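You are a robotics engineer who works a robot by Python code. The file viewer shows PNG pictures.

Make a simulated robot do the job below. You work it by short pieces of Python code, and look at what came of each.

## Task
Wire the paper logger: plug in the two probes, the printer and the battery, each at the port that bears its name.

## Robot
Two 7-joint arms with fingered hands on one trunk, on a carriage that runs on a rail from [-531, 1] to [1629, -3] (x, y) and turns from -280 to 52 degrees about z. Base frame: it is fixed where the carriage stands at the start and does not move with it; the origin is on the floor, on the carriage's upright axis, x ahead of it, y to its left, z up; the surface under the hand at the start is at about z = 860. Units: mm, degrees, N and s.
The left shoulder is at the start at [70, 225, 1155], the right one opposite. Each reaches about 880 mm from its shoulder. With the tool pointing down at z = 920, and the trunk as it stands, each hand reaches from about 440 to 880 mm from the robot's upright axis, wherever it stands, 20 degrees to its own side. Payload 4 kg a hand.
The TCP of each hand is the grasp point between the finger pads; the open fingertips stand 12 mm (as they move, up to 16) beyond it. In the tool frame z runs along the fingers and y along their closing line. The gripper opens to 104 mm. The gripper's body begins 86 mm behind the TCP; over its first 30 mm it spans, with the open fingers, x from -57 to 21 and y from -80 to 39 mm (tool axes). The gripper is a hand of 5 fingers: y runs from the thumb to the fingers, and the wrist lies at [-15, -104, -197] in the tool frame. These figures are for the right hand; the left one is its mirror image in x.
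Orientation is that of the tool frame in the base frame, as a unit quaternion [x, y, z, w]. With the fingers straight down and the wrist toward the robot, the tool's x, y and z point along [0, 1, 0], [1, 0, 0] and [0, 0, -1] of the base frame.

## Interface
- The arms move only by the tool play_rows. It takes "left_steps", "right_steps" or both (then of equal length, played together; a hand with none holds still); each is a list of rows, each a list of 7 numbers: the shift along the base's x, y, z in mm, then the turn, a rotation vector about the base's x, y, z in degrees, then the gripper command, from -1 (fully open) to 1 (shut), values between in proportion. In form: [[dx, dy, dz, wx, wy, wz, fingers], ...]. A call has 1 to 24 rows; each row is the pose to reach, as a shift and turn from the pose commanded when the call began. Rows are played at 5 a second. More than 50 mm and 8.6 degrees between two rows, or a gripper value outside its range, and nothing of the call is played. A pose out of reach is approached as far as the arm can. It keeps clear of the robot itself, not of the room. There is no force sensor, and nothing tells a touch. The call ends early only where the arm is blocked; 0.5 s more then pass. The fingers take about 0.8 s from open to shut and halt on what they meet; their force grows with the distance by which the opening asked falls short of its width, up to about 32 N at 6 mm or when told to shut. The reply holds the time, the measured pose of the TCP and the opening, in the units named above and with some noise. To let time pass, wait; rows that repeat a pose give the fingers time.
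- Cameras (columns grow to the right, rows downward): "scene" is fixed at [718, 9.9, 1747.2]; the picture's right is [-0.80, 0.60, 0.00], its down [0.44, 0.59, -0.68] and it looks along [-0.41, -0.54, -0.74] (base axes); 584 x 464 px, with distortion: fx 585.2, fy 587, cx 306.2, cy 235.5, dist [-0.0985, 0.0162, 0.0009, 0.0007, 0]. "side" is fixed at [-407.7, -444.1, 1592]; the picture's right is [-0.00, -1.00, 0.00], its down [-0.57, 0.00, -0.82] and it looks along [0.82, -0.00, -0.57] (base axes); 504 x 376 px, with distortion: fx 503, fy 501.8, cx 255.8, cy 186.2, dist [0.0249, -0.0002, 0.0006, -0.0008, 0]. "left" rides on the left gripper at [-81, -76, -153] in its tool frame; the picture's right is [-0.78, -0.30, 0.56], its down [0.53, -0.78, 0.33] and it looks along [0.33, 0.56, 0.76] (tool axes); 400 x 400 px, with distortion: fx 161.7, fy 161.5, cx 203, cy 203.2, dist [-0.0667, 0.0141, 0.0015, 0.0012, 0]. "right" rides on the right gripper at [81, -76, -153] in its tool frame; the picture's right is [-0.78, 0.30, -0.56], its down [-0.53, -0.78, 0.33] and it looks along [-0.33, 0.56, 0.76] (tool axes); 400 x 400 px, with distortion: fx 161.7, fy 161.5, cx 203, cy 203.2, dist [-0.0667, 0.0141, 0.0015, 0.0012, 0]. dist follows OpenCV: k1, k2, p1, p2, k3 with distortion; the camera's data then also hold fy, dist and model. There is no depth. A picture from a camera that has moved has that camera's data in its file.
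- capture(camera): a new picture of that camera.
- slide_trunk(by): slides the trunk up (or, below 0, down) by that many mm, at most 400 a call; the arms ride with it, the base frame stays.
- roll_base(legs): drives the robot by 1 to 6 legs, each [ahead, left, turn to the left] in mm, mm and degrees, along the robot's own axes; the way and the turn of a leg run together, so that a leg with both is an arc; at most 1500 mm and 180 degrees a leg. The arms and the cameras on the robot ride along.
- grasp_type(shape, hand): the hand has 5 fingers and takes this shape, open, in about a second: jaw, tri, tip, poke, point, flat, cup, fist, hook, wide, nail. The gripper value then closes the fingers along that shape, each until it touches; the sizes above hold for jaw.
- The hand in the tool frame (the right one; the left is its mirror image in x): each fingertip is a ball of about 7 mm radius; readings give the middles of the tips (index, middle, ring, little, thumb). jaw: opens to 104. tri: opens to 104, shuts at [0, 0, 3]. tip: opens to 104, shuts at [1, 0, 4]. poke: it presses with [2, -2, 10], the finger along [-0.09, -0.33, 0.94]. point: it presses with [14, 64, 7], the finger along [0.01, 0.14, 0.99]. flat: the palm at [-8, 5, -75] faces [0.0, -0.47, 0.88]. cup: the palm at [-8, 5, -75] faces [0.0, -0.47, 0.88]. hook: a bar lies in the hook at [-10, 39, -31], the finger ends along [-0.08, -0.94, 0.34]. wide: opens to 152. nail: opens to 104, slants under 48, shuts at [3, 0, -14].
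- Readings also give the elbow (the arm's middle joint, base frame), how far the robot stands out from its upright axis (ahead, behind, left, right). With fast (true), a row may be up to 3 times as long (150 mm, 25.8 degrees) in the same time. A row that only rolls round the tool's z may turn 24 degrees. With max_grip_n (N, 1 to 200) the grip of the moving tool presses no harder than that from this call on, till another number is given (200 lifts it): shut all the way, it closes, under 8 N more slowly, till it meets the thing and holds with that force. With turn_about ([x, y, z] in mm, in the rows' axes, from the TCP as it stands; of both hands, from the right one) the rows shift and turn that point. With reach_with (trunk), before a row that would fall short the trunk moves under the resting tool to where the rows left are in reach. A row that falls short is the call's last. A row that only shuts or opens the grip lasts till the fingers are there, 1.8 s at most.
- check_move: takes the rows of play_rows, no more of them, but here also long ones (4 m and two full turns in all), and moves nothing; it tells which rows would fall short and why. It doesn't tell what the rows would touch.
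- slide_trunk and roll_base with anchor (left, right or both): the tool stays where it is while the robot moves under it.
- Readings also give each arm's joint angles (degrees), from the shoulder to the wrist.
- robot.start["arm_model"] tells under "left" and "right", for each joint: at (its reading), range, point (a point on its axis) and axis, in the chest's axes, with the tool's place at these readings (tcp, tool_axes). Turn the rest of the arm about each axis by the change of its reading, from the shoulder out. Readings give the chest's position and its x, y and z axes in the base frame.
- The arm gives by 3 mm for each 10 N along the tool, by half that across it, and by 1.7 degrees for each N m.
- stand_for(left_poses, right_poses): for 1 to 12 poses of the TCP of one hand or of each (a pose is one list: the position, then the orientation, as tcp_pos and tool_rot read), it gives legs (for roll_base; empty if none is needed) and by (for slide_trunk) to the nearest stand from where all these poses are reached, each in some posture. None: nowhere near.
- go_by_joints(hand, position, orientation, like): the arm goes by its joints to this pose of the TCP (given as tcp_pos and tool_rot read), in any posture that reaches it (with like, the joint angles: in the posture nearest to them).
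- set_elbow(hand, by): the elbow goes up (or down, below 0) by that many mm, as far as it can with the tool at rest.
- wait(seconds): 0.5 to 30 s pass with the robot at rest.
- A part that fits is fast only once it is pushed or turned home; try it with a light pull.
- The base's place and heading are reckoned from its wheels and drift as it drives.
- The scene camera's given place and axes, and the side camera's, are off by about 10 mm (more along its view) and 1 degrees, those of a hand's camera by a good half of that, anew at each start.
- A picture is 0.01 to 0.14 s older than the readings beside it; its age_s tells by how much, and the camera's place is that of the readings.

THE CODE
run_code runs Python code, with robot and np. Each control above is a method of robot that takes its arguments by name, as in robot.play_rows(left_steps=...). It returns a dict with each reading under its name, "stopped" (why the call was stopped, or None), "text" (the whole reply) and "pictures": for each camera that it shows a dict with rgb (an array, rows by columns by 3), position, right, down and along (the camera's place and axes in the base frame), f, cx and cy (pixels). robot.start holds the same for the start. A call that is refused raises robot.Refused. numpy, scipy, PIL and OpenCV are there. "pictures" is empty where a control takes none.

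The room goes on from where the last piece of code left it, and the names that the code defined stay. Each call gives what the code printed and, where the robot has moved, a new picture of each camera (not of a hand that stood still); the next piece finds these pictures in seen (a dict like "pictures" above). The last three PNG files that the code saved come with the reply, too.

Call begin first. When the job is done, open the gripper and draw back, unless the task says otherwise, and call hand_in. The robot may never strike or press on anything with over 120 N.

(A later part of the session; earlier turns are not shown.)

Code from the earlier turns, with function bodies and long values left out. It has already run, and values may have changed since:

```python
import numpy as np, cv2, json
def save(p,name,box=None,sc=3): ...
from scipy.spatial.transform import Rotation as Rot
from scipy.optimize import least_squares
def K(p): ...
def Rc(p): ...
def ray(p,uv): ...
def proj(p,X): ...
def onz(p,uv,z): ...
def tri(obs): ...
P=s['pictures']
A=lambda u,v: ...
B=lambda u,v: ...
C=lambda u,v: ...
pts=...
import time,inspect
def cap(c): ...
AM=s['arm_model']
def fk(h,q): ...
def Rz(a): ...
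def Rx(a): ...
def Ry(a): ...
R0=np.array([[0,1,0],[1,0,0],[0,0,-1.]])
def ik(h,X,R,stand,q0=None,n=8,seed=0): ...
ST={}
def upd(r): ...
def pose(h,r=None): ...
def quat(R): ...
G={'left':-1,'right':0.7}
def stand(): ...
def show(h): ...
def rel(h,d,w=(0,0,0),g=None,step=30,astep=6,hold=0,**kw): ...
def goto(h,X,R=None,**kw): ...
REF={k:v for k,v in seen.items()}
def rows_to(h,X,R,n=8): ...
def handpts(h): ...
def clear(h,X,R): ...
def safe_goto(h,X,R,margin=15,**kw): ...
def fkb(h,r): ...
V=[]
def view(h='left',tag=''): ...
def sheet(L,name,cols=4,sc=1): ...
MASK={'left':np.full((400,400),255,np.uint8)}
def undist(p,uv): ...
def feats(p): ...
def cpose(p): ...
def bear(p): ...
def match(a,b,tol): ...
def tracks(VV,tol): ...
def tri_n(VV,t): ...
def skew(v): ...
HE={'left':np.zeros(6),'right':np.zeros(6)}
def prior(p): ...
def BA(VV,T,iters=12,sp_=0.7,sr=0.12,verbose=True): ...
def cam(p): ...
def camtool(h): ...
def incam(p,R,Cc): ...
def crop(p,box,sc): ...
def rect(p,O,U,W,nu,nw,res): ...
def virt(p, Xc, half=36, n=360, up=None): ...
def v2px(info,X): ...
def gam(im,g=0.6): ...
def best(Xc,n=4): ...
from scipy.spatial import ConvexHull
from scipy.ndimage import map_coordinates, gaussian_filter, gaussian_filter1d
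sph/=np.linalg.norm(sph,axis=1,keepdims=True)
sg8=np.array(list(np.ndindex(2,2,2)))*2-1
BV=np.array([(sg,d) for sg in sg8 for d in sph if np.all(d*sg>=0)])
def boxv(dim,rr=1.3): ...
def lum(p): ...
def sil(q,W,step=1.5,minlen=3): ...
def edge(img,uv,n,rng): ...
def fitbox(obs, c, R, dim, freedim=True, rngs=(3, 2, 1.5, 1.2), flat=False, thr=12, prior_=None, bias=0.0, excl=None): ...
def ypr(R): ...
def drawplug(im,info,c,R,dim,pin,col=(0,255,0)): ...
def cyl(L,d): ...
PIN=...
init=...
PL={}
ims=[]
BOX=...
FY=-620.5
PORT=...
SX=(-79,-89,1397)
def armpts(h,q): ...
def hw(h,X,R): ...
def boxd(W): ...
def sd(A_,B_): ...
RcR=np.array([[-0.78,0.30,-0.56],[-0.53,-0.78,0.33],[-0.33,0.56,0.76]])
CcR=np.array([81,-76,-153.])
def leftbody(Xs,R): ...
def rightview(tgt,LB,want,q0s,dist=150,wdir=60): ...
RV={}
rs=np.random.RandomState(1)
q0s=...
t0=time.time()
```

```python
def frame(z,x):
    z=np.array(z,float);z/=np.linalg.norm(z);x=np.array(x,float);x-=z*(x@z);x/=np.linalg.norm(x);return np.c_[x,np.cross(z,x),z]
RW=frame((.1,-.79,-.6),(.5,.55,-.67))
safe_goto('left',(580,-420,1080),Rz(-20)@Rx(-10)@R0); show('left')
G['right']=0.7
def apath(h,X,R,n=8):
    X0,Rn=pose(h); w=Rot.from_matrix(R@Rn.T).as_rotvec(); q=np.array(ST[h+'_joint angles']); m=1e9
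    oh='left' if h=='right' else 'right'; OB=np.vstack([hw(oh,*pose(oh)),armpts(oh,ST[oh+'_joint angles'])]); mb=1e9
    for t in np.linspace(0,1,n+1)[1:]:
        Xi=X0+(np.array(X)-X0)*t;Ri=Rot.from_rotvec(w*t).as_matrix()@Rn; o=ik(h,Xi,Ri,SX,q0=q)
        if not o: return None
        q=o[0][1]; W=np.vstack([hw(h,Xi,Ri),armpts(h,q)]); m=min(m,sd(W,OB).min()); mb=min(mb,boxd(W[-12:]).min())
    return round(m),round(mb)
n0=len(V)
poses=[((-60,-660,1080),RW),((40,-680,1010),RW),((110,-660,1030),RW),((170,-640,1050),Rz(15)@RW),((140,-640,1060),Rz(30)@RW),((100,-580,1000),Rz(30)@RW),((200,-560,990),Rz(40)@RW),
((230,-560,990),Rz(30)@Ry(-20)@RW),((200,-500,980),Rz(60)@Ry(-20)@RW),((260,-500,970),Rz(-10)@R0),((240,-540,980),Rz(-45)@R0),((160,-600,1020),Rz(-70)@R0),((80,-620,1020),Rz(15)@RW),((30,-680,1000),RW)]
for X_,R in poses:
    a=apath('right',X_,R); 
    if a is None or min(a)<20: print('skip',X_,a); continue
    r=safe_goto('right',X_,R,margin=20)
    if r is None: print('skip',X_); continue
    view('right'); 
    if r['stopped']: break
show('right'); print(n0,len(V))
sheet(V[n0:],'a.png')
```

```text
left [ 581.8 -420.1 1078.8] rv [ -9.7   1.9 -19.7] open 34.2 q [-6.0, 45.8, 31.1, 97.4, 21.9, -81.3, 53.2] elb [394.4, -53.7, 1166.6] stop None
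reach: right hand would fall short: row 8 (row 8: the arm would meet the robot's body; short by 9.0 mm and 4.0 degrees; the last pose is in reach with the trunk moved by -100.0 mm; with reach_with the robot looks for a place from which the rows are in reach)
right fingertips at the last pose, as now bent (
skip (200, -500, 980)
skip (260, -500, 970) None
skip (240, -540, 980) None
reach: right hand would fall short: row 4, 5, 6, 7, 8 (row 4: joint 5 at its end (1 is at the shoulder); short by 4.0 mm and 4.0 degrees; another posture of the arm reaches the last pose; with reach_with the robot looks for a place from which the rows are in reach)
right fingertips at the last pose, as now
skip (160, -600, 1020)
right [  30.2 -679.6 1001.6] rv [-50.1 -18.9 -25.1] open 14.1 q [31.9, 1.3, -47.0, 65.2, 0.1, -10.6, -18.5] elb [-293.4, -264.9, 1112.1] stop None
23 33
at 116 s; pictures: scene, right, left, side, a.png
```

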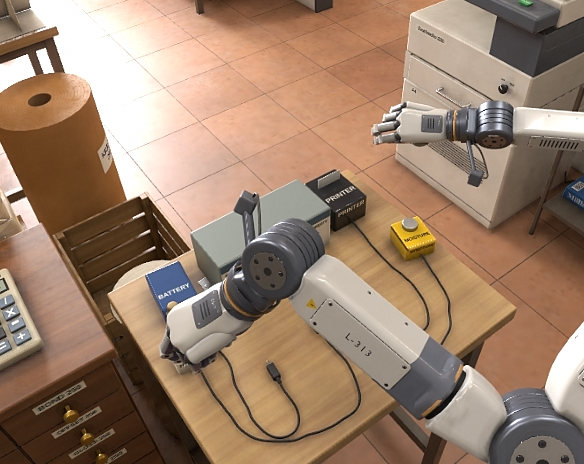

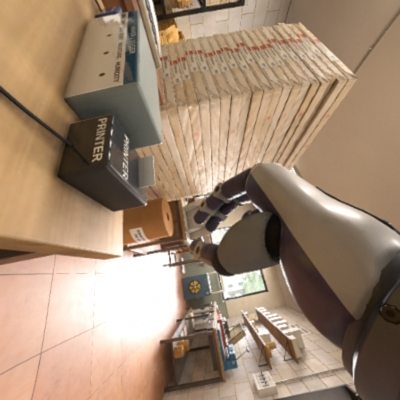

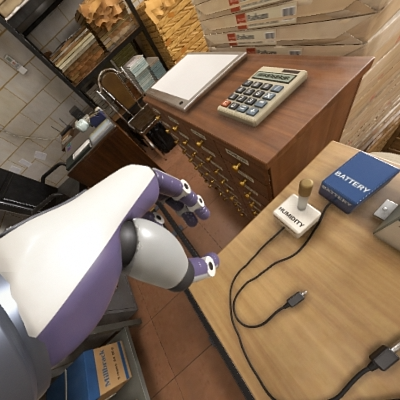

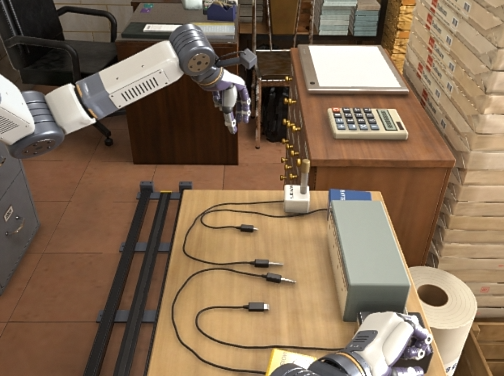

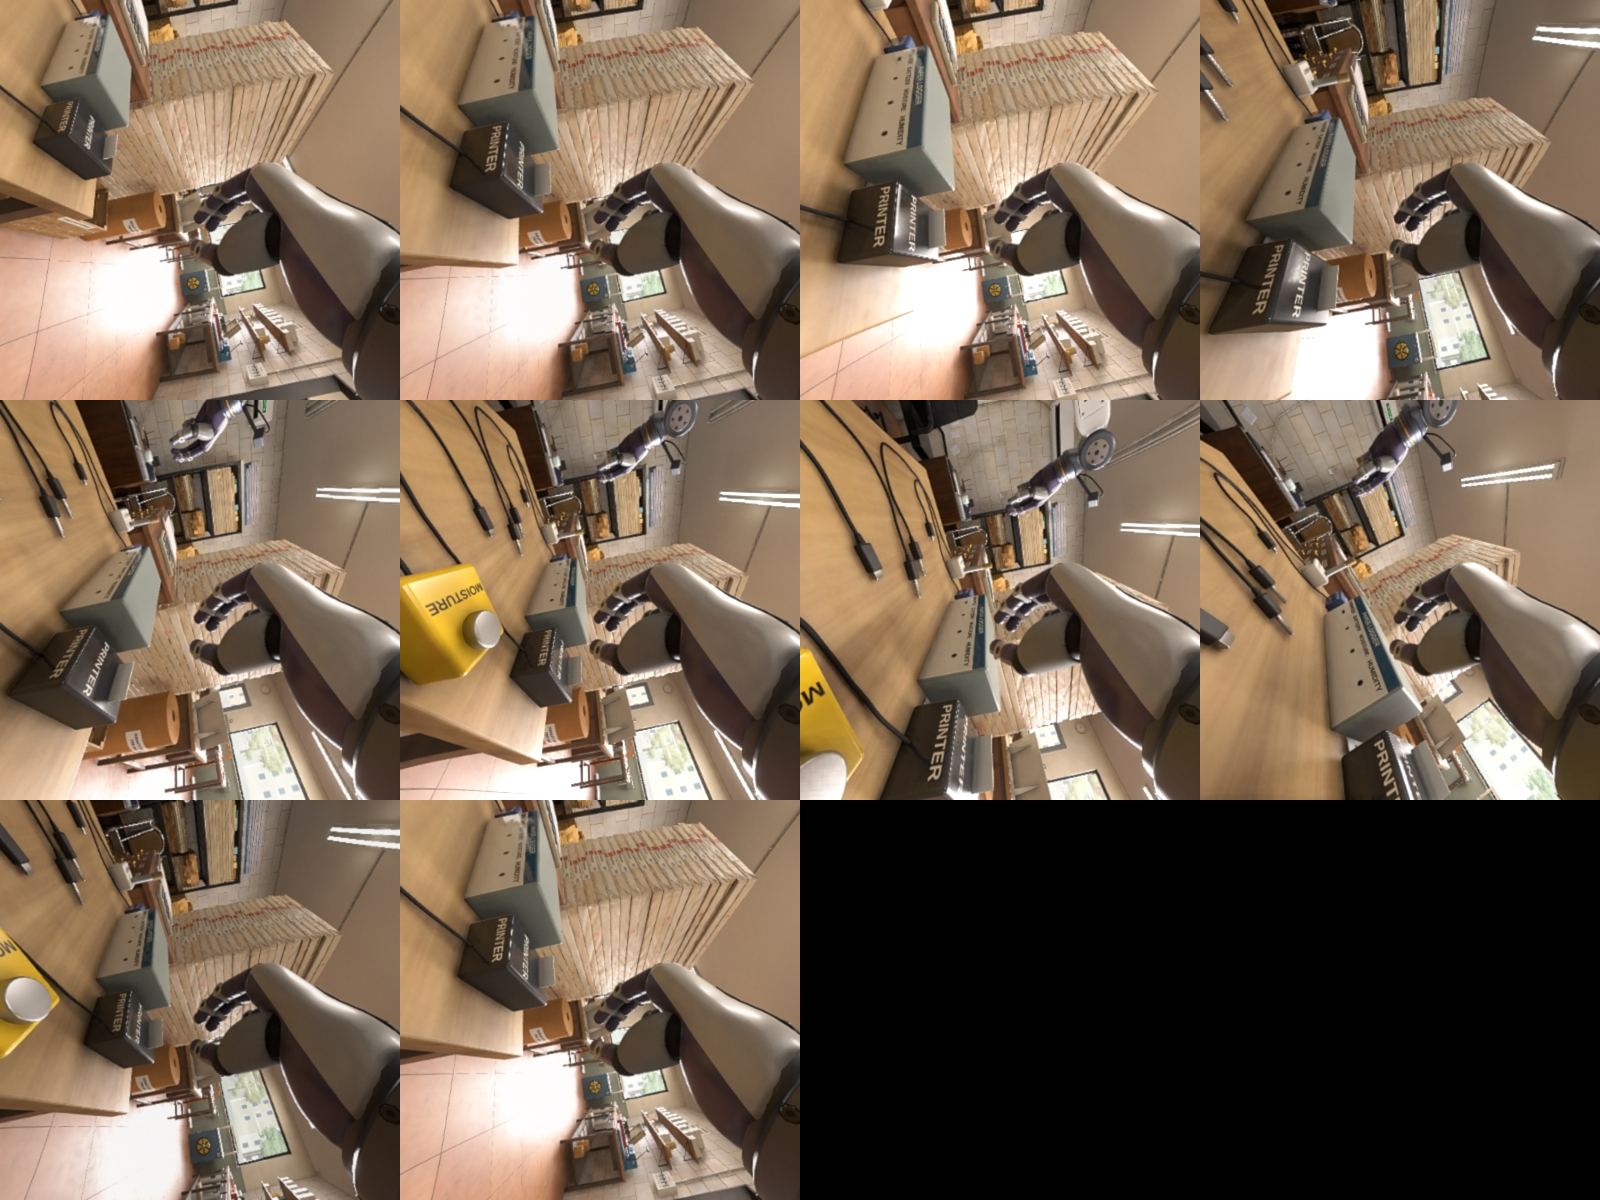

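```python
cv2.fillPoly(MASK['right'],[np.array([[180,195],[250,155],[300,165],[400,220],[400,400],[335,400],[300,290],[215,290],[178,262]])],0)
for p in V[n0:]: feats(p)
T=tracks(V,0.03); T,X,dev=BA(V,T); T=tracks(V,0.007); T,X,dev=BA(V,T)
FACE={'O':np.array([470,-619.8,965.]),'U':np.array([-1,-.005,0.]),'W':np.array([0,0,-1.])}
RES=.25;NU,NW=1120,300
def frect(p):
    im,ok,u,v=rect(p,FACE['O'],FACE['U'],FACE['W'],NU,NW,RES); g=np.log(np.maximum(im@np.array([.4,.4,.2],np.float32),1)+40)
    return (im@np.array([.4,.4,.2],np.float32)),ok,u,v
def fpt(a,b): return FACE['O']+FACE['U']*a+FACE['W']*b
PATCH=[(43.5,57,13,9),(103,57,9,9),(163,57,9,9),(223,57,9,9),(31,36,14,7),(57,36,14,7),(90,36,14,7),(116,36,14,7),(150,36,14,7),(176,36,14,7),(210,36,14,7),(236,36,14,7),(98,17,17,7),(132,17,17,7),(166,17,17,7)]
def psl(pa):
    a,b,ha,hb=pa; return (slice(int((b-hb)/RES),int((b+hb)/RES)),slice(int((a-ha)/RES),int((a+ha)/RES)))
def jac(u,v,pa):
    i,j=int(pa[1]/RES),int(pa[0]/RES); return np.array([[u[i,j+4]-u[i,j-4],u[i+4,j]-u[i-4,j]],[v[i,j+4]-v[i,j-4],v[i+4,j]-v[i-4,j]]])/(8*RES)
def align(g,tm,pa,J):
    # blur template to the view's resolution, find shift (mm)
    Ji=np.linalg.inv(J); S=Ji@Ji.T*0.55**2; w,E=np.linalg.eigh(S); w=np.maximum(w-0.4**2,0.15**2); S=E@np.diag(w)@E.T/RES**2
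    n=int(min(30,3*np.sqrt(w.max())/RES+1)); yy,xx=np.mgrid[-n:n+1,-n:n+1]; Si=np.linalg.inv(S); k=np.exp(-.5*(Si[0,0]*xx*xx+2*Si[0,1]*xx*yy+Si[1,1]*yy*yy)); k/=k.sum()
    sl=psl(pa); m=16; big=(slice(max(0,sl[0].start-m),sl[0].stop+m),slice(max(0,sl[1].start-m),sl[1].stop+m))
    t=cv2.filter2D(tm,-1,k)[sl].astype(np.float32); cc=cv2.matchTemplate(np.ascontiguousarray(g[big]).astype(np.float32),t,cv2.TM_CCOEFF_NORMED)
    i,j=np.unravel_index(cc.argmax(),cc.shape)
    if i in(0,cc.shape[0]-1) or j in(0,cc.shape[1]-1): return None,0
    c=cc[i-1:i+2,j-1:j+2]; gr=np.array([c[1,2]-c[1,0],c[2,1]-c[0,1]])/2; Hh=np.array([[c[1,2]-2*c[1,1]+c[1,0],(c[2,2]+c[0,0]-c[0,2]-c[2,0])/4],[0,c[2,1]-2*c[1,1]+c[0,1]]]);Hh[1,0]=Hh[0,1]
    d=np.clip(-np.linalg.solve(Hh,gr),-1,1)
    return (np.array([j+big[1].start-sl[1].start,i+big[0].start-sl[0].start])+d)*RES,cc.max()
def face_obs(p,tm,thr=.85):
    q=cam(p)
    if q['position'][1]<FACE['O'][1]+15: return {}
    g,ok,u,v=frect(p); out={}
    for k,pa in enumerate(PATCH):
        if not ok[psl(pa)].all(): continue
        J=jac(u,v,pa); sv=np.linalg.svd(J)[1]
        if sv[1]<(0.2 if k<4 else 0.3): continue
        d,cc=align(g,tm,pa,J)
        if d is not None and cc>thr: out[k]=(proj(q,fpt(pa[0]+d[0],pa[1]+d[1]))[0],d,cc)
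    return out
def template():
    S=np.zeros((NW,NU));Wt=S.copy()+1e-9
    for i,p in enumerate(V[:33]):
        if cam(p)['position'][1]<-580 or i in(12,14,15): continue
        g,ok,u,v=frect(p); uy,ux=np.gradient(u);vy,vx=np.gradient(v); w=cv2.GaussianBlur(ok.astype(np.float32),(0,0),3)**8*(abs(ux*vy-uy*vx)/RES**2)**3*ok
        gn=np.median(g[190:205][ok[190:205]]) if ok[190:205].sum()>200 else None
        if gn: S+=w*g/gn;Wt+=w
    return (S/Wt).astype(np.float32)
for it in range(3):
    TM=template(); FO=[face_obs(p,TM) for p in V]
    TF=[[(a,undist(V[a],FO[a][k][0])[0],0.1) for a in range(len(V)) if k in FO[a]] for k in range(len(PATCH))]
    T2,X2,dev=BA(V,T+TF,iters=7,verbose=it==2); F=X2[-len(PATCH):]
    co=np.linalg.lstsq(np.c_[np.ones(len(F)),F[:,0]-470,F[:,2]-910],F[:,1],rcond=None)[0]
    FACE['O'][1]=co[0]+co[2]*55;FACE['U']=np.array([-1,-co[1],0]);FACE['W']=np.array([0,-co[2],-1])
    print(co.round(4).tolist(),[len(t) for t in TF])
print(F.round(2).tolist())
TM=template(); save(np.clip(TM*150,0,255).astype(np.uint8),'a.png',sc=1.3)
FO=[face_obs(p,TM) for p in V]; print('face shift sd',np.std([o[1] for f in FO for o in f.values()],0).round(2).tolist())
print(dev[n0:].round(2).tolist())
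```

```text
tracks 1604 obs 7799 median px 0.292
left [-0.111, -0.046, 0.466] [0.84, 1.05, 18.78]
right [0.083, 0.045, 0.107] [-1.3, 5.51, 13.09]
dev sd [0.05, 0.05, 0.05, 0.57, 0.42, 0.7]
tracks 1717 obs 8262 median px 0.274
left [-0.104, -0.047, 0.474] [0.88, 1.05, 18.67]
right [0.102, 0.087, 0.111] [-0.32, 5.6, 12.87]
dev sd [0.05, 0.05, 0.05, 0.6, 0.44, 0.73]
code22:42: RuntimeWarning: overflow encountered in power
  g,ok,u,v=frect(p); uy,ux=np.gradient(u);vy,vx=np.gradient(v); w=cv2.GaussianBlur(ok.astype(np.float32),(0,0),3)**8*(abs(ux*vy-uy*vx)/RES**2)**3*ok
code22:42: RuntimeWarning: invalid value encountered in multiply
  g,ok,u,v=frect(p); uy,ux=np.gradient(u);vy,vx=np.gradient(v); w=cv2.GaussianBlur(ok.astype(np.float32),(0,0),3)**8*(abs(ux*vy-uy*vx)/RES**2)**3*ok
[-499.1997, 0.9511, -1.0211] [15, 21, 0, 0, 9, 10, 15, 6, 2, 1, 0, 0, 12, 1, 1]
[-0.048, -5.3187, 2.747] [0, 0, 0, 0, 0, 1, 0, 0, 0, 0, 0, 0, 0, 0, 0]
tracks 1731 obs 8257 median px 0.287
left [-0.11, -0.046, 0.465] [0.87, 1.05, 18.74]
right [0.105, 0.078, 0.104] [-0.54, 5.67, 12.92]
dev sd [0.05, 0.05, 0.05, 0.6, 0.44, 0.73]
[0.0, 0.0, 0.0] [0, 0, 0, 0, 0, 0, 0, 0, 0, 0, 0, 0, 0, 0, 0]
[[0.0, 0.0, 0.0], [0.0, 0.0, 0.0], [0.0, 0.0, 0.0], [0.0, 0.0, 0.0], [0.0, 0.0, 0.0], [0.0, 0.0, 0.0], [0.0, 0.0, 0.0], [0.0, 0.0, 0.0], [0.0, 0.0, 0.0], [0.0, 0.0, 0.0], [0.0, 0.0, 0.0], [0.0, 0.0, 0.0], [0.0, 0.0, 0.0], [0.0, 0.0, 0.0], [0.0, 0.0, 0.0]]
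numpy/_core/_methods.py:222: RuntimeWarning: Degrees of freedom <= 0 for slice
  ret = _var(a, axis=axis, dtype=dtype, out=out, ddof=ddof,
numpy/_core/_methods.py:180: RuntimeWarning: invalid value encountered in divide
  arrmean = um.true_divide(arrmean, div, out=arrmean,
numpy/_core/_methods.py:214: RuntimeWarning: invalid value encountered in scalar divide
  ret = ret.dtype.type(ret / rcount)
face shift sd nan
[[0.03, 0.05, -0.01, 0.4, -0.11, -0.72], [-0.06, 0.03, 0.07, -0.54, 0.29, 0.4], [0.07, -0.01, -0.03, 0.04, 0.05, 0.25], [0.0, 0.03, -0.01, 0.55, 0.38, -1.04], [-0.03, 0.05, 0.12, -0.59, -0.64, -0.88], [-0.07, -0.06, 0.01, -0.16, -0.82, -0.26], [-0.03, -0.0, 0.01, 0.42, 0.25, 1.43], [0.07, -0.11, -0.03, -0.08, -0.05, 0.65], [0.06, 0.02, -0.05, 0.39, 0.9, -0.17], [-0.0, -0.04, -0.07, -0.38, -0.44, 0.32]]
at 116 s; pictures: a.png
```

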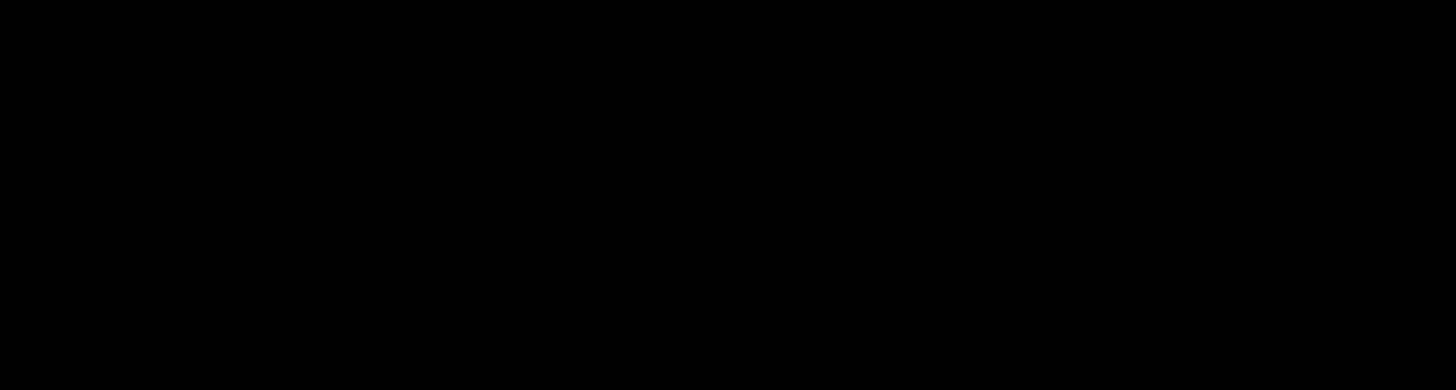

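```python
FACE={'O':np.array([470,-619.8,965.]),'U':np.array([-1,-.005,0.]),'W':np.array([0,0,-1.])}
def template():
    S=np.zeros((NW,NU));Wt=S.copy()+1e-12
    for i,p in enumerate(V[:33]):
        if cam(p)['position'][1]<-580 or i in(12,14,15): continue
        g,ok,u,v=frect(p); u=np.clip(u,-50,450);v=np.clip(v,-50,450); uy,ux=np.gradient(u.astype(float));vy,vx=np.gradient(v.astype(float))
        e=cv2.erode(ok.astype(np.float32),np.ones((15,15)))
        w=cv2.GaussianBlur(e,(0,0),3)**4*np.minimum(abs(ux*vy-uy*vx)/RES**2,3)**3*e
        m=ok[190:205,100:950]
        if m.sum()>200: S+=w*g/np.median(g[190:205,100:950][m]);Wt+=w
    return (S/Wt).astype(np.float32)
for it in range(3):
    TM=template(); FO=[face_obs(p,TM) for p in V]
    TF=[[(a,undist(V[a],FO[a][k][0])[0],0.1) for a in range(len(V)) if k in FO[a]] for k in range(len(PATCH))]
    print([len(t) for t in TF]); assert min(len(t) for t in TF)>3
    T2,X2,dev=BA(V,T+TF,iters=7,verbose=it==2); F=X2[-len(PATCH):]
    co=np.linalg.lstsq(np.c_[np.ones(len(F)),F[:,0]-470,F[:,2]-910],F[:,1],rcond=None)[0]
    FACE['O'][1]=co[0]+co[2]*55;FACE['U']=np.array([-1,-co[1],0]);FACE['W']=np.array([0,-co[2],-1])
    print(co.round(4).tolist())
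print(F.round(2).tolist())
TM=template(); save(np.clip(TM*150,0,255).astype(np.uint8),'a.png',sc=1.3)
FO=[face_obs(p,TM) for p in V]; print('face shift sd',np.std([o[1] for f in FO for o in f.values()],0).round(2).tolist())
for i,f in enumerate(FO):
    if f: print(i,len(f),np.mean([o[1] for o in f.values()],0).round(2).tolist(),{k:f[k][1].round(2).tolist() for k in range(4) if k in f})
```

```text
[15, 21, 20, 17, 9, 10, 15, 15, 14, 16, 12, 12, 14, 12, 13]
[-621.2678, -0.0033, -0.0099]
[15, 20, 20, 17, 10, 11, 15, 15, 14, 16, 12, 12, 14, 12, 13]
[-621.2481, -0.0032, -0.0102]
[15, 20, 20, 17, 10, 11, 15, 15, 14, 16, 12, 12, 14, 12, 13]
tracks 1731 obs 8473 median px 0.279
left [-0.107, -0.025, 0.464] [0.86, 0.97, 18.63]
right [0.096, 0.058, 0.081] [-1.03, 5.36, 13.22]
dev sd [0.05, 0.04, 0.05, 0.62, 0.45, 0.73]
[-621.2498, -0.0032, -0.0101]
[[426.38, -621.0, 908.08], [366.93, -620.78, 908.19], [307.0, -620.69, 908.05], [247.0, -620.4, 908.09], [439.01, -621.43, 928.83], [413.0, -621.35, 928.82], [380.06, -621.26, 928.89], [354.05, -621.14, 928.92], [320.03, -621.04, 928.94], [294.01, -620.96, 928.9], [260.01, -620.86, 928.91], [233.98, -620.77, 928.89], [371.9, -621.19, 948.12], [337.96, -621.11, 948.1], [303.94, -620.97, 948.12]]
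face shift sd [0.13, 0.07]
0 5 [0.02, 0.02] {0: [0.1, 0.06], 1: [0.09, 0.03]}
1 2 [0.06, 0.04] {0: [0.07, 0.06]}
2 7 [0.02, 0.05] {0: [0.07, 0.12], 1: [0.05, 0.04]}
3 12 [0.02, 0.02] {0: [-0.02, 0.08], 1: [-0.09, -0.01], 2: [-0.02, 0.01]}
4 13 [0.01, -0.0] {0: [-0.03, -0.07], 1: [-0.21, 0.01], 2: [-0.0, 0.02], 3: [-0.07, 0.02]}
5 12 [0.02, 0.01] {0: [-0.11, -0.03], 1: [-0.11, -0.08], 2: [-0.0, -0.08]}
6 7 [0.01, 0.03] {0: [-0.01, 0.03], 1: [-0.06, -0.02]}
9 7 [0.04, 0.0] {0: [0.1, -0.01], 1: [0.05, -0.01]}
10 14 [0.02, 0.01] {0: [-0.01, 0.03], 1: [-0.04, 0.02], 2: [-0.04, -0.05], 3: [0.0, 0.01]}
11 13 [-0.02, 0.01] {0: [-0.04, 0.1], 1: [-0.19, 0.07], 2: [0.01, -0.01], 3: [-0.09, 0.05]}
12 8 [0.0, -0.02] {2: [0.04, -0.13], 3: [-0.04, 0.0]}
13 13 [0.01, -0.0] {1: [0.04, -0.13], 2: [0.03, -0.09], 3: [0.07, -0.02]}
14 12 [0.01, -0.02] {1: [0.05, -0.17], 2: [0.01, 0.02], 3: [0.11, 0.03]}
15 6 [-0.01, 0.01] {2: [-0.1, 0.01], 3: [0.03, -0.01]}
16 14 [0.02, 0.01] {0: [0.1, 0.09], 1: [0.01, -0.1], 2: [0.02, 0.08], 3: [0.02, 0.11]}
17 11 [0.02, 0.01] {0: [0.05, 0.11], 1: [0.06, 0.07], 2: [0.01, 0.03]}
22 12 [0.01, 0.01] {0: [-0.21, 0.11], 1: [-0.02, -0.04], 2: [-0.05, -0.04]}
23 2 [-0.27, 0.14] {2: [-0.16, -0.01], 3: [-0.38, 0.29]}
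24 6 [0.08, 0.02] {1: [-0.05, -0.05], 2: [-0.15, -0.03], 3: [-0.26, 0.04]}
25 12 [0.02, -0.01] {0: [0.06, 0.01], 1: [-0.17, -0.25], 2: [0.01, -0.04], 3: [-0.12, 0.07]}
26 8 [-0.0, -0.02] {1: [-0.46, -0.03], 2: [-0.08, -0.05], 3: [-0.08, -0.09]}
27 1 [-0.43, 0.2] {3: [-0.43, 0.2]}
28 1 [0.15, 0.06] {3: [0.15, 0.06]}
29 3 [-0.02, -0.11] {1: [-0.01, -0.06], 2: [-0.01, -0.09], 3: [-0.04, -0.17]}
30 6 [-0.08, -0.05] {0: [-0.06, -0.03], 1: [-0.01, -0.21], 2: [0.05, -0.12]}
31 3 [0.07, 0.03] {2: [0.27, 0.01], 3: [-0.14, 0.01]}
32 6 [-0.04, 0.03] {1: [-0.26, -0.07], 2: [-0.03, -0.06], 3: [-0.31, 0.03]}
at 116 s; pictures: a.png
```

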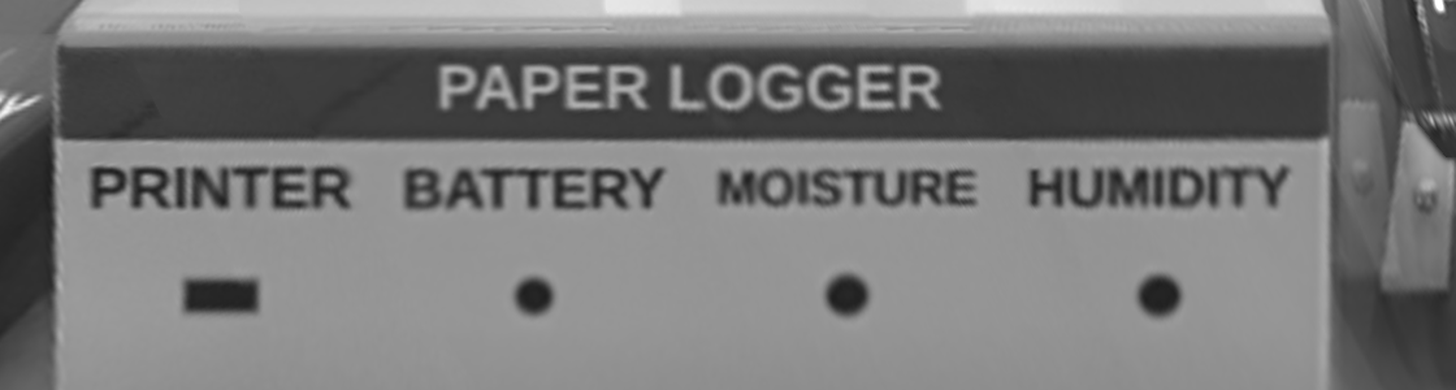

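```python
for k,pi_ in zip('PBMH',range(4)):
    sl=psl(PATCH[pi_]); t=TM[sl]; bg=np.median(t); lo=np.percentile(t,3); w=np.clip((bg-t)/(bg-lo),0,1); w[w<.15]=0
    yy,xx=np.mgrid[sl]; a=(w*xx).sum()/w.sum()*RES;b=(w*yy).sum()/w.sum()*RES
    PORT[k]=fpt(a,b)+(F[pi_]-fpt(*PATCH[pi_][:2])); m=w>.5
    print(k,PORT[k].round(2).tolist(),'size',m.any(0).sum()*RES,m.any(1).sum()*RES)
FP=F.copy()
MP=[];MD=[];MI=[]
for i,t in enumerate(T2[:-len(PATCH)]):
    x=X2[i]
    if 0<x[0]<660 and -615<x[1]<-250 and x[2]<1500 and not (x[0]>520 and x[2]>880 and x[1]<-500 and x[2]<1000): continue
    e=[np.linalg.norm((lambda c:c[:2]/c[2])(V[a]['Rw']@(x-V[a]['C']))-n)*161.6 for a,n,_ in t]
    if np.median(e)>.45: continue
    for (a,n,_),ee in zip(t,e):
        if ee<.8:
            for j in np.where(abs(V[a]['n']-n).sum(1)<1e-9)[0]: MD.append(V[a]['des'][j]);MI.append(len(MP))
    MP.append(x)
MP=np.array(MP);MD=np.array(MD);MI=np.array(MI); print(len(MP))
def localize(p,verbose=False):
    p.pop('Rw',None); Rp,Cp=prior(p); feats(p); R,Cc=Rp.copy(),Cp.copy()
    c=(MP-Cc)@R.T; n=c[:,:2]/np.maximum(c[:,2:],1e-3); vis=(c[:,2]>30)&(abs(n).max(1)<1.5)
    sel=vis[MI]; D=np.sqrt(np.maximum(0,2-2*MD[sel]@p['des'].T)); mi=MI[sel]
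    D[np.linalg.norm(n[mi][:,None]-p['n'][None],axis=2)>3/161.6]=9
    M={}
    for i,j,d in zip(mi,D.argmin(1),D.min(1)):
        if d<.36 and d<M.get(i,(0,9))[1]: M[i]=(j,d)
    Xs=MP[list(M)].reshape(-1,3); js=[v[0] for v in M.values()]; ob=p['n'][js]; sg=np.maximum(1,p['ks'][js]/3)*.35
    for it in range(2):
        p['Rw'],p['C']=R,Cc; fo=face_obs(p,TM,.88)
        Xa=np.vstack([Xs]+[FP[k] for k in fo]); oa=np.vstack([ob]+[undist(p,fo[k][0]) for k in fo]); sa=np.r_[sg,[.1]*len(fo)]
        x=np.zeros(6); w=np.ones(len(Xa))
        def res(x):
            c=(Xa-Cp-x[3:])@(Rot.from_rotvec(x[:3]/500).as_matrix()@Rp).T; return (c[:,:2]/c[:,2:]-oa)*161.6/sa[:,None]
        for kk in (6,3,1.5,1.2,1.2):
            w=1/np.sqrt(1+(np.linalg.norm(res(x),axis=1)/kk)**2)
            o=least_squares(lambda x:np.r_[(res(x)*w[:,None]).ravel(),x[:3]/500/np.radians(.08),x[3:]/.7],x,method='lm'); x=o.x
        R=Rot.from_rotvec(x[:3]/500).as_matrix()@Rp;Cc=Cp+x[3:]
    p['Rw'],p['C']=R,Cc; p['sd']=np.sqrt(np.diag(np.linalg.inv(o.jac.T@o.jac)))[3:]; p['fo']=fo
    if verbose: print(p['h'],'loc n',len(Xs),'face',len(fo),'shift',x[3:].round(2).tolist(),'sd',p['sd'].round(2).tolist())
    return p
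for i in (3,18,19,20,21,24):
    p=dict(V[i]); localize(p,True); print('   vs BA',(p['C']-V[i]['C']).round(2).tolist())
CT={h:camtool(h)[:2] for h in HE}
def toolof(p):
    Rt,Ct=CT[p['h']]; R=p['Rw'].T@Rt; return p['C']-R@Ct,R
for nm in('tcp','fk'):
    d=np.array([toolof(p)[0]-p[nm][0] for p in V[:23]]); print(nm,d.mean(0),d.std(0).round(2).tolist())
d=np.array([toolof(p)[0]-(p['fk'][0]+p['tcp'][0])/2 for p in V[:23]]); print(d.std(0).round(2).tolist())
for k,(c,R,dim) in PL.items():
    b_=best(np.array(c)+[0,15,0],14); obs=[(V[i],cam(V[i]),MASK[V[i]['h']]) for i in b_]
    if k=='M': c=c+R[:,0]*1.5;dim=dim+[1.5,0,0]
    c,R,dim,e,_=fitbox(obs,c,R,dim,rngs=(2,1.5,1.2),flat=True); PL[k]=(c,R,dim); print(k,b_,c,ypr(R),dim,e,'table',round(c[2]-dim[2]/2,2))
```

```text
P [427.48, -621.01, 908.25] size 14.0 6.25
B [367.33, -620.78, 908.31] size 7.0 6.75
M [307.21, -620.69, 908.36] size 7.75 7.5
H [247.14, -620.4, 908.32] size 8.0 7.75
1152
left loc n 127 face 12 shift [0.37, 0.19, -0.71] sd [0.07, 0.11, 0.14]
   vs BA [0.04, -0.03, -0.06]
left loc n 81 face 0 shift [0.98, 0.1, 0.96] sd [0.35, 0.28, 0.3]
   vs BA [-0.26, 0.12, 0.08]
left loc n 80 face 0 shift [-0.45, 0.0, 0.57] sd [0.44, 0.27, 0.27]
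   vs BA [0.33, -0.12, 0.01]
left loc n 81 face 0 shift [0.3, -0.15, -0.37] sd [0.12, 0.1, 0.24]
   vs BA [-0.02, 0.0, -0.04]
left loc n 75 face 0 shift [0.18, 0.07, 1.23] sd [0.48, 0.35, 0.34]
   vs BA [0.19, -0.04, -0.01]
right loc n 425 face 6 shift [-0.48, 0.5, 0.4] sd [0.18, 0.09, 0.12]
   vs BA [0.06, -0.02, -0.06]
tcp [-0.  -0.  -0.1] [0.66, 0.6, 0.7]
fk [ 0.4 -0.3 -0.2] [0.31, 0.74, 0.58]
[0.31, 0.5, 0.52]
H [8, 14, 1, 9, 17, 7, 15, 30, 31, 18, 27, 0, 6, 29] [ 360.8 -489.3  865.4] [-3.11, -0.0, 0.0] [29.1 13.5 12.4] (0.186, 501) table 859.15
M [1, 7, 14, 9, 17, 18, 30, 2, 15, 0, 13, 31, 6, 27] [ 315.7 -512.4  865.3] [-14.39, 0.01, -0.02] [29.4 13.5 11.9] (0.115, 487) table 859.34
P [15, 13, 10, 6, 29, 16, 19, 12, 11, 3, 28, 5, 20, 22] [ 245.  -477.   863.7] [-0.63, 0.0, 0.02] [29.4 16.9  8.5] (0.185, 583) table 859.4
B [14, 15, 8, 30, 7, 27, 6, 5, 4, 29, 28] [ 474.1 -457.7  865.1] [-6.59, -0.0, 0.0] [29.2 13.7 12.1] (0.105, 259) table 859.09
at 116 s; pictures: none, as the robot has not moved
```

```python
def fixcam(p,X3,uv):
    R=Rc(p);Cc=np.array(p['position'],float)
    mk=lambda x:incam(p,Rot.from_rotvec(x[:3]/1000).as_matrix()@R,Cc+x[3:])
    o=least_squares(lambda x:np.r_[(proj(mk(x),X3)-uv).ravel()/.4,x/20],np.zeros(6),loss='soft_l1'); print(o.x,np.abs(o.fun[:-6]).mean()*.4)
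    q=mk(o.x); return Rc(q),q['position']
def pp(k,x): c,R,d=PL[k]; return c+R[:,0]*x
X3=np.array([PORT[k] for k in 'PBMH']+[pp('B',10),pp('B',-29),pp('H',31),pp('H',-29),pp('M',31),pp('M',-29)])
uv=np.array([pts[k][0][1] for k in('pP','pB','pM','pH','bat_tip','bat_back','hum_tip','hum_back','moi_tip','moi_back')])
FIX={'scene':fixcam(P['scene'],X3,uv)}
X3=np.array([pp('B',10),pp('B',-29),pp('H',31),pp('H',-29),pp('M',31),pp('M',-29),pp('P',11),pp('P',-29)])
uv=np.array([pts[k][1][1] for k in('bat_tip','bat_back','hum_tip','hum_back','moi_tip','moi_back')]+[pts[k][0][1] for k in('usb_tip','usb_back')])
FIX['side']=fixcam(P['side'],X3,uv)
def fx(p,name):
    p['Rw'],p['C']=FIX[name]; return p
def top(p,z=861,res=.6):
    im=np.ascontiguousarray(np.clip(rect(p,(660,-700,z),(-1,0,0),(0,1,0),int(640/res),int(440/res),res)[0],0,255).astype(np.uint8))
    for x in range(50,660,50):
        cv2.line(im,(int((660-x)/res),0),(int((660-x)/res),8),(255,255,0));cv2.putText(im,str(x),(int((660-x)/res)-14,22),0,.45,(255,255,0))
        for y in range(-650,-260,50): cv2.circle(im,(int((660-x)/res),int((y+700)/res)),1,(0,0,255),-1)
    for y in range(-650,-260,50): cv2.putText(im,str(y),(0,int((y+700)/res)+4),0,.45,(255,255,0))
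    return im
save(top(fx(REF['scene'],'scene')),'a.png',sc=1)
```

```text
[ -6.2  21.1 -12.2  -2.8  -2.1  -1.1] 0.28770478541463124
[  0.2  -7.1   2.7  -0.1 -10.4   4.3] 0.15080117738855137
at 116 s; pictures: a.png
```

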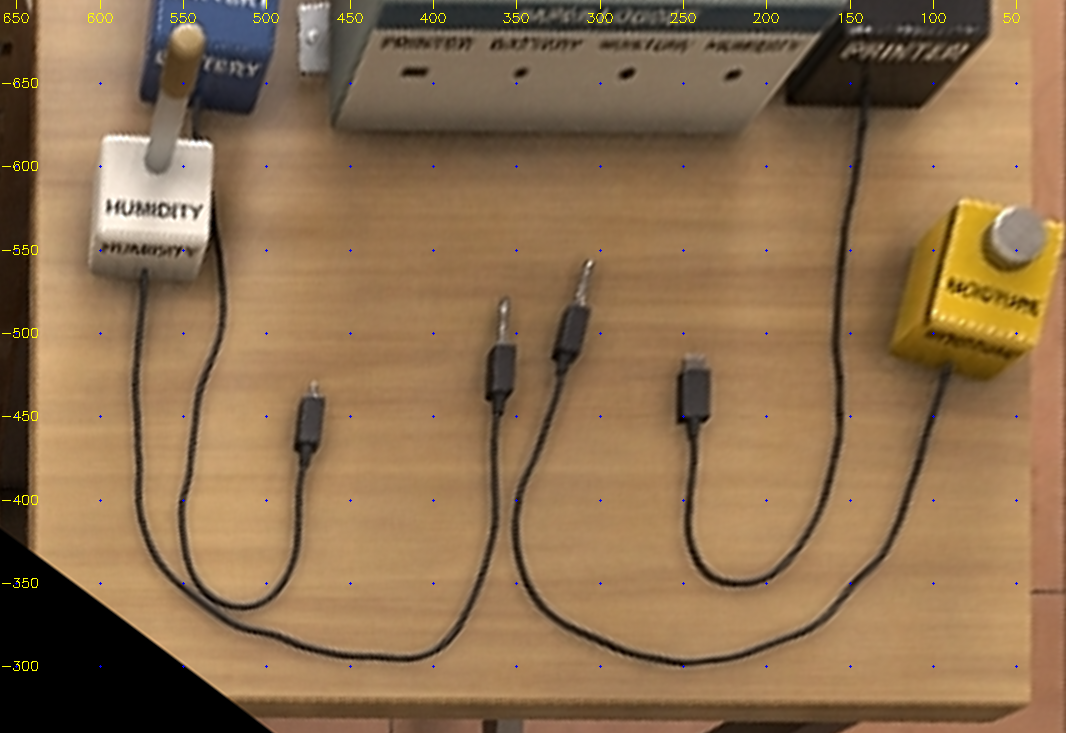

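```python
def look(h='left',verbose=False,w=True):
    if w: upd(robot.wait(seconds=0.5))
    p=cap(h); p['tcp']=pose(h); p['fk']=fkb(h,ST); p['h']=h; p['tips']=ST[h+'_fingertips']; localize(p,verbose); p['tool']=toolof(p); return p
def rv(R): return np.degrees(Rot.from_matrix(R).as_rotvec())
def fine(X,R,tol=.5,n=3,h='left'):
    for i in range(n+1):
        p=look(h); Xn,Rn=p['tool']; d=np.array(X)-Xn; w=rv(R@Rn.T)
        print(' err',d.round(2).tolist(),w.round(2).tolist(),'sd',p['sd'].round(2).tolist())
        if (abs(d).max()<tol and abs(w).max()<.4) or i==n: return p
        rel(h,d,w,step=10)
def graspose(k,back=18,tilt=6,roll=-1.5,dz=0):
    c,R,dim=PL[k]; yaw=ypr(R)[0]; Rt=Rz(yaw)@Ry(roll)@Rx(-tilt)@R0
    X=c-R[:,0]*back; tips=np.array([[-8,14,4.1],[8.8,14,4.3],[0,-14,3.1]])@Rt.T
    X=X-np.r_[(Rt@[0,0,4])[:2],0]; X[2]=859.3+7-tips[:,2].min()+dz
    return X,Rt
safe_goto('right',(-40,-660,1020),Rz(5)@RW)
Xg,Rg=graspose('M'); print(Xg)
G['left']=0.5
print(apath('left',Xg+[0,0,90],Rg))
safe_goto('left',(420,-460,1020),Rg); safe_goto('left',Xg+[0,0,80],Rg); goto('left',Xg+[0,0,22],Rg,step=15)
p=fine(Xg+[0,0,20],Rg); show('left'); print(ST['left_fingertips'])
save(p,'a.png',(140,150,320,330),5)
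```

```text
[ 320.2 -494.5  871.1]
(208, 200)
 err [-2.48, 0.98, -3.04] [-0.09, -0.45, -0.08] sd [0.07, 0.1, 0.11]
 err [0.48, -0.07, 0.01] [-0.18, 0.24, -0.1] sd [0.08, 0.11, 0.11]
left [ 319.8 -495.   890.9] rv [ -6.   -1.  -14.3] open 24.8 q [5.9, 21.1, -10.3, 91.6, -16.3, -85.0, 87.3] elb [266.1, -120.2, 1080.2] stop None
[[-9.4, 20.5, 4.1], [9.3, 19.6, 4.1], [25.6, -6.7, -55.3], [36.3, -7.4, -60.9], [-0.1, -20.8, 3.0]]
at 123 s; pictures: scene, right, left, side, a.png
```

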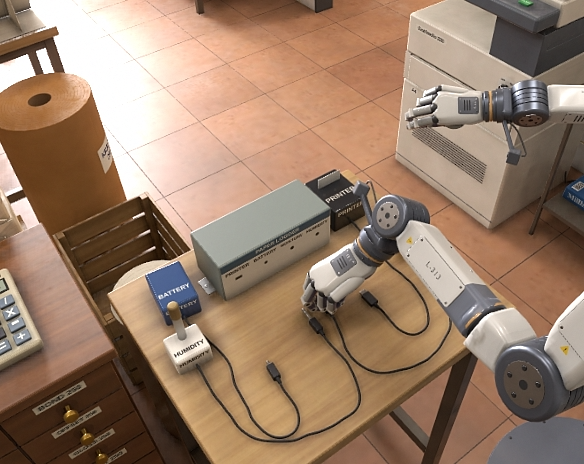

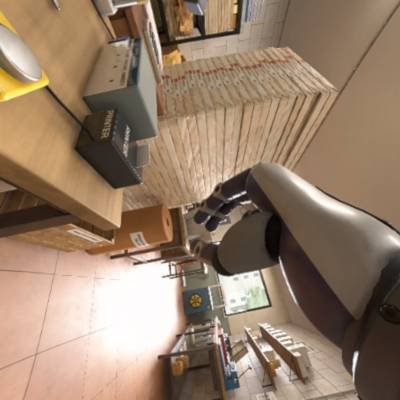

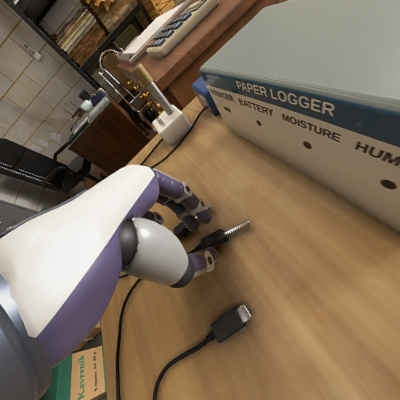

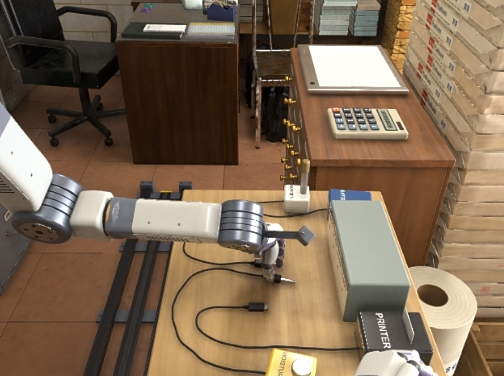

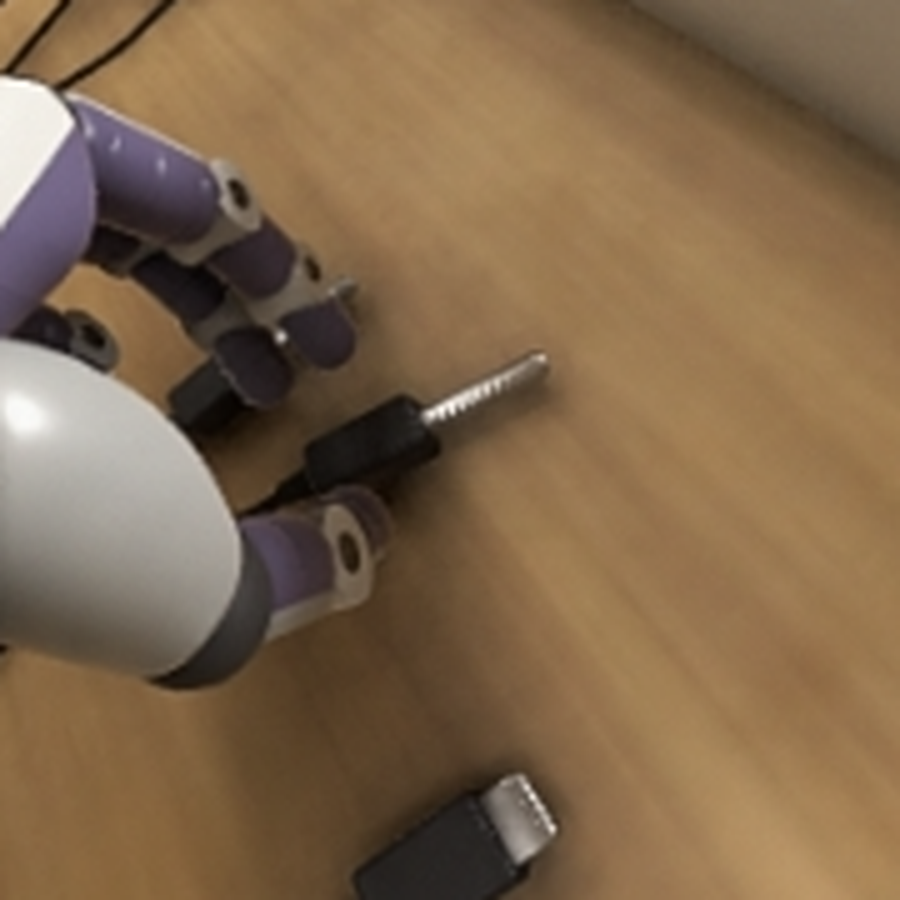

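```python
Xg,Rg=graspose('M',back=17.5)
rel('left',Xg+[0,0,8]-p['tool'][0],g=0.55,step=6); p=look(); print(p['tool'][0]-Xg)
rel('left',Xg+[0,0,1.5]-p['tool'][0],step=4); p=look(); print(p['tool'][0]-Xg)
rel('left',Xg-p['tool'][0],step=2); p=look(); print(p['tool'][0]-Xg,rv(p['tool'][1]@Rg.T)); show('left'); print(ST['left_fingertips'])
def zoom(p,Xc,pl=None,k=None,half=45,n=600,up=None,g=.6):
    im,info=virt(p,Xc,half,n,up); im=gam(im,g)
    if pl is not None: drawplug(im,info,*pl,PIN[k])
    return im
sheet([zoom(p,PL['M'][0]),zoom(p,PL['M'][0],PL['M'],'M')],'a.png',2)
```

```text
[ 0.2 -0.3  9. ]
[-0.2 -0.1  1.8]
[-0.6 -0.4  1.6] [ 0.2 -0.2  0.1]
left [ 319.8 -495.4  871.8] rv [ -5.9  -0.9 -14.3] open 23.4 q [6.0, 20.4, -10.6, 88.1, -17.1, -82.0, 88.5] elb [264.1, -117.4, 1078.3] stop None
[[-9.3, 19.2, 3.6], [9.7, 19.5, 3.6], [25.6, -6.7, -55.3], [36.3, -7.4, -60.9], [-0.2, -19.1, 2.9]]
at 127 s; pictures: scene, left, side, a.png
```

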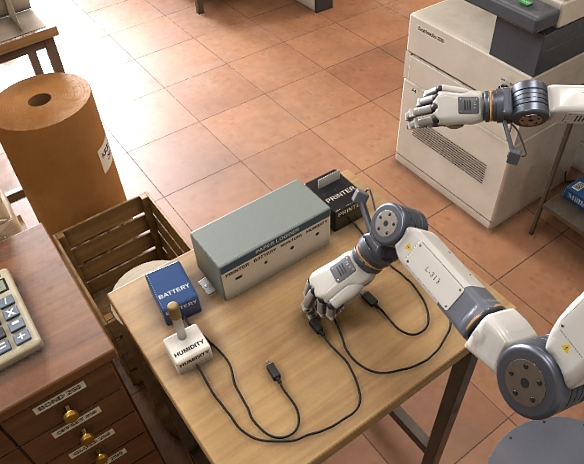

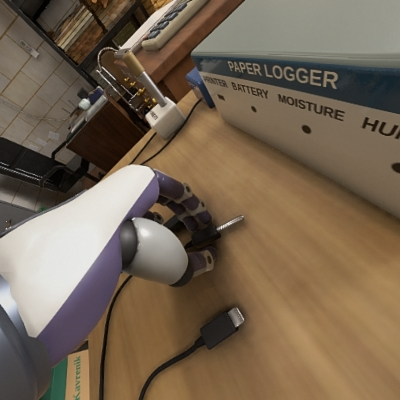

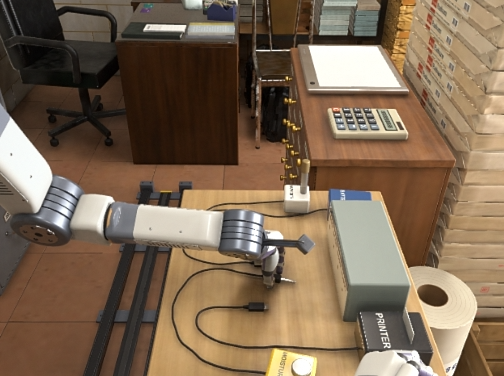

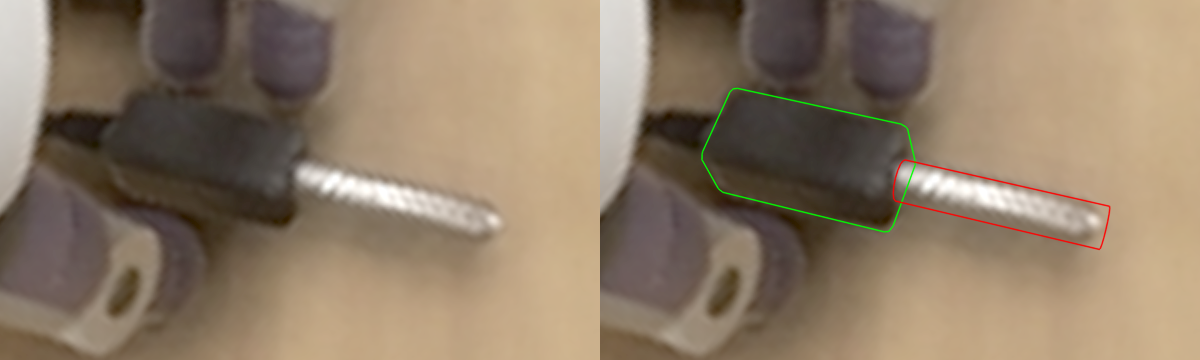

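```python
rel('left',(0,0,1.0)); p0=look(); print(p0['tool'][0]-Xg)
rel('left',(0,0,0),g=1,hold=3,max_grip_n=6); p1=look(); print(p1['tool'][0]-Xg,ST['left_opening'],ST['left_fingertips'])
rel('left',(0,0,0),g=1,hold=3,max_grip_n=25); p2=look(); print(p2['tool'][0]-Xg,ST['left_opening'],ST['left_fingertips'])
sheet([zoom(p1,PL['M'][0]),zoom(p1,PL['M'][0],PL['M'],'M'),zoom(p2,PL['M'][0]),zoom(p2,PL['M'][0],PL['M'],'M')],'a.png',2)
```

```text
[-0.4 -0.4  1.5]
[-0.6 -0.3  1.4] 9.0 [[-9.0, 9.0, 3.5], [9.8, 11.2, 3.0], [24.8, -7.0, -62.0], [36.8, -7.0, -68.1], [0.0, -15.2, 3.2]]
[-0.5  0.2  1.1] 7.4 [[-7.9, 8.7, 4.0], [10.8, 10.0, 2.9], [24.9, -3.7, -66.8], [37.5, -5.5, -69.3], [-0.1, -13.1, 3.1]]
at 131 s; pictures: scene, left, side, a.png
```

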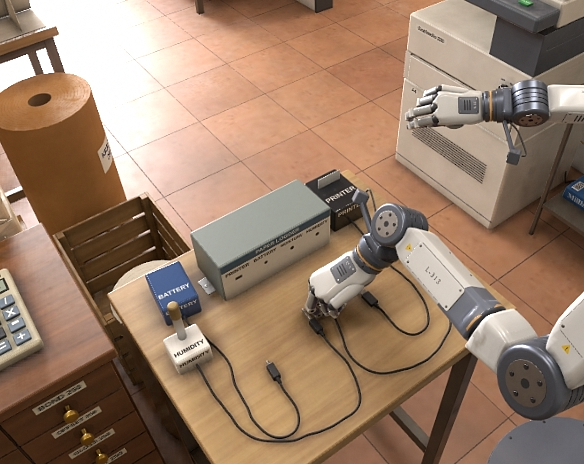

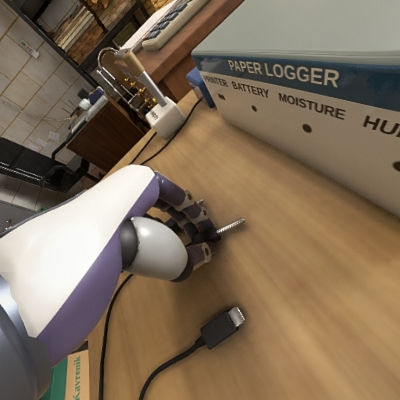

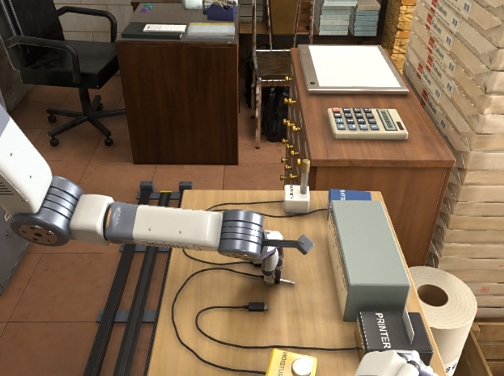

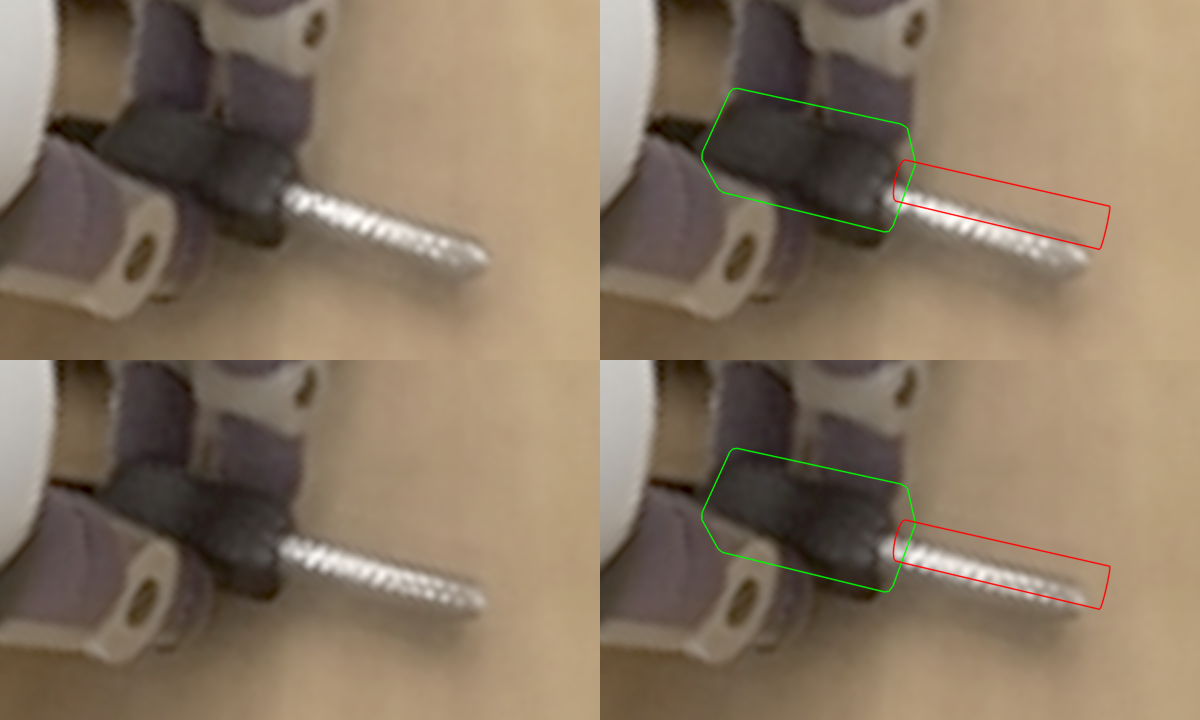

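```python
rel('left',(0,0,12),step=3); p3=look(); print(ST['left_opening'],ST['left_fingertips'])
rel('left',(0,-8,28),step=7); p4=look(); print(ST['left_opening'],ST['left_fingertips'])
ims=[gam(crop(p,(175,195,260,265),6)[0]) for p in(p2,p3,p4)]; sheet(ims,'a.png',3)
```

```text
6.8 [[-7.9, 8.7, 4.0], [7.7, 9.8, 2.8], [25.8, -4.7, -65.8], [37.5, -5.5, -69.3], [-0.1, -13.1, 3.1]]
6.9 [[-7.9, 8.7, 4.0], [7.7, 9.8, 2.8], [25.8, -4.7, -65.8], [37.5, -5.5, -69.3], [-0.1, -13.1, 3.1]]
at 134 s; pictures: scene, left, side, a.png
```

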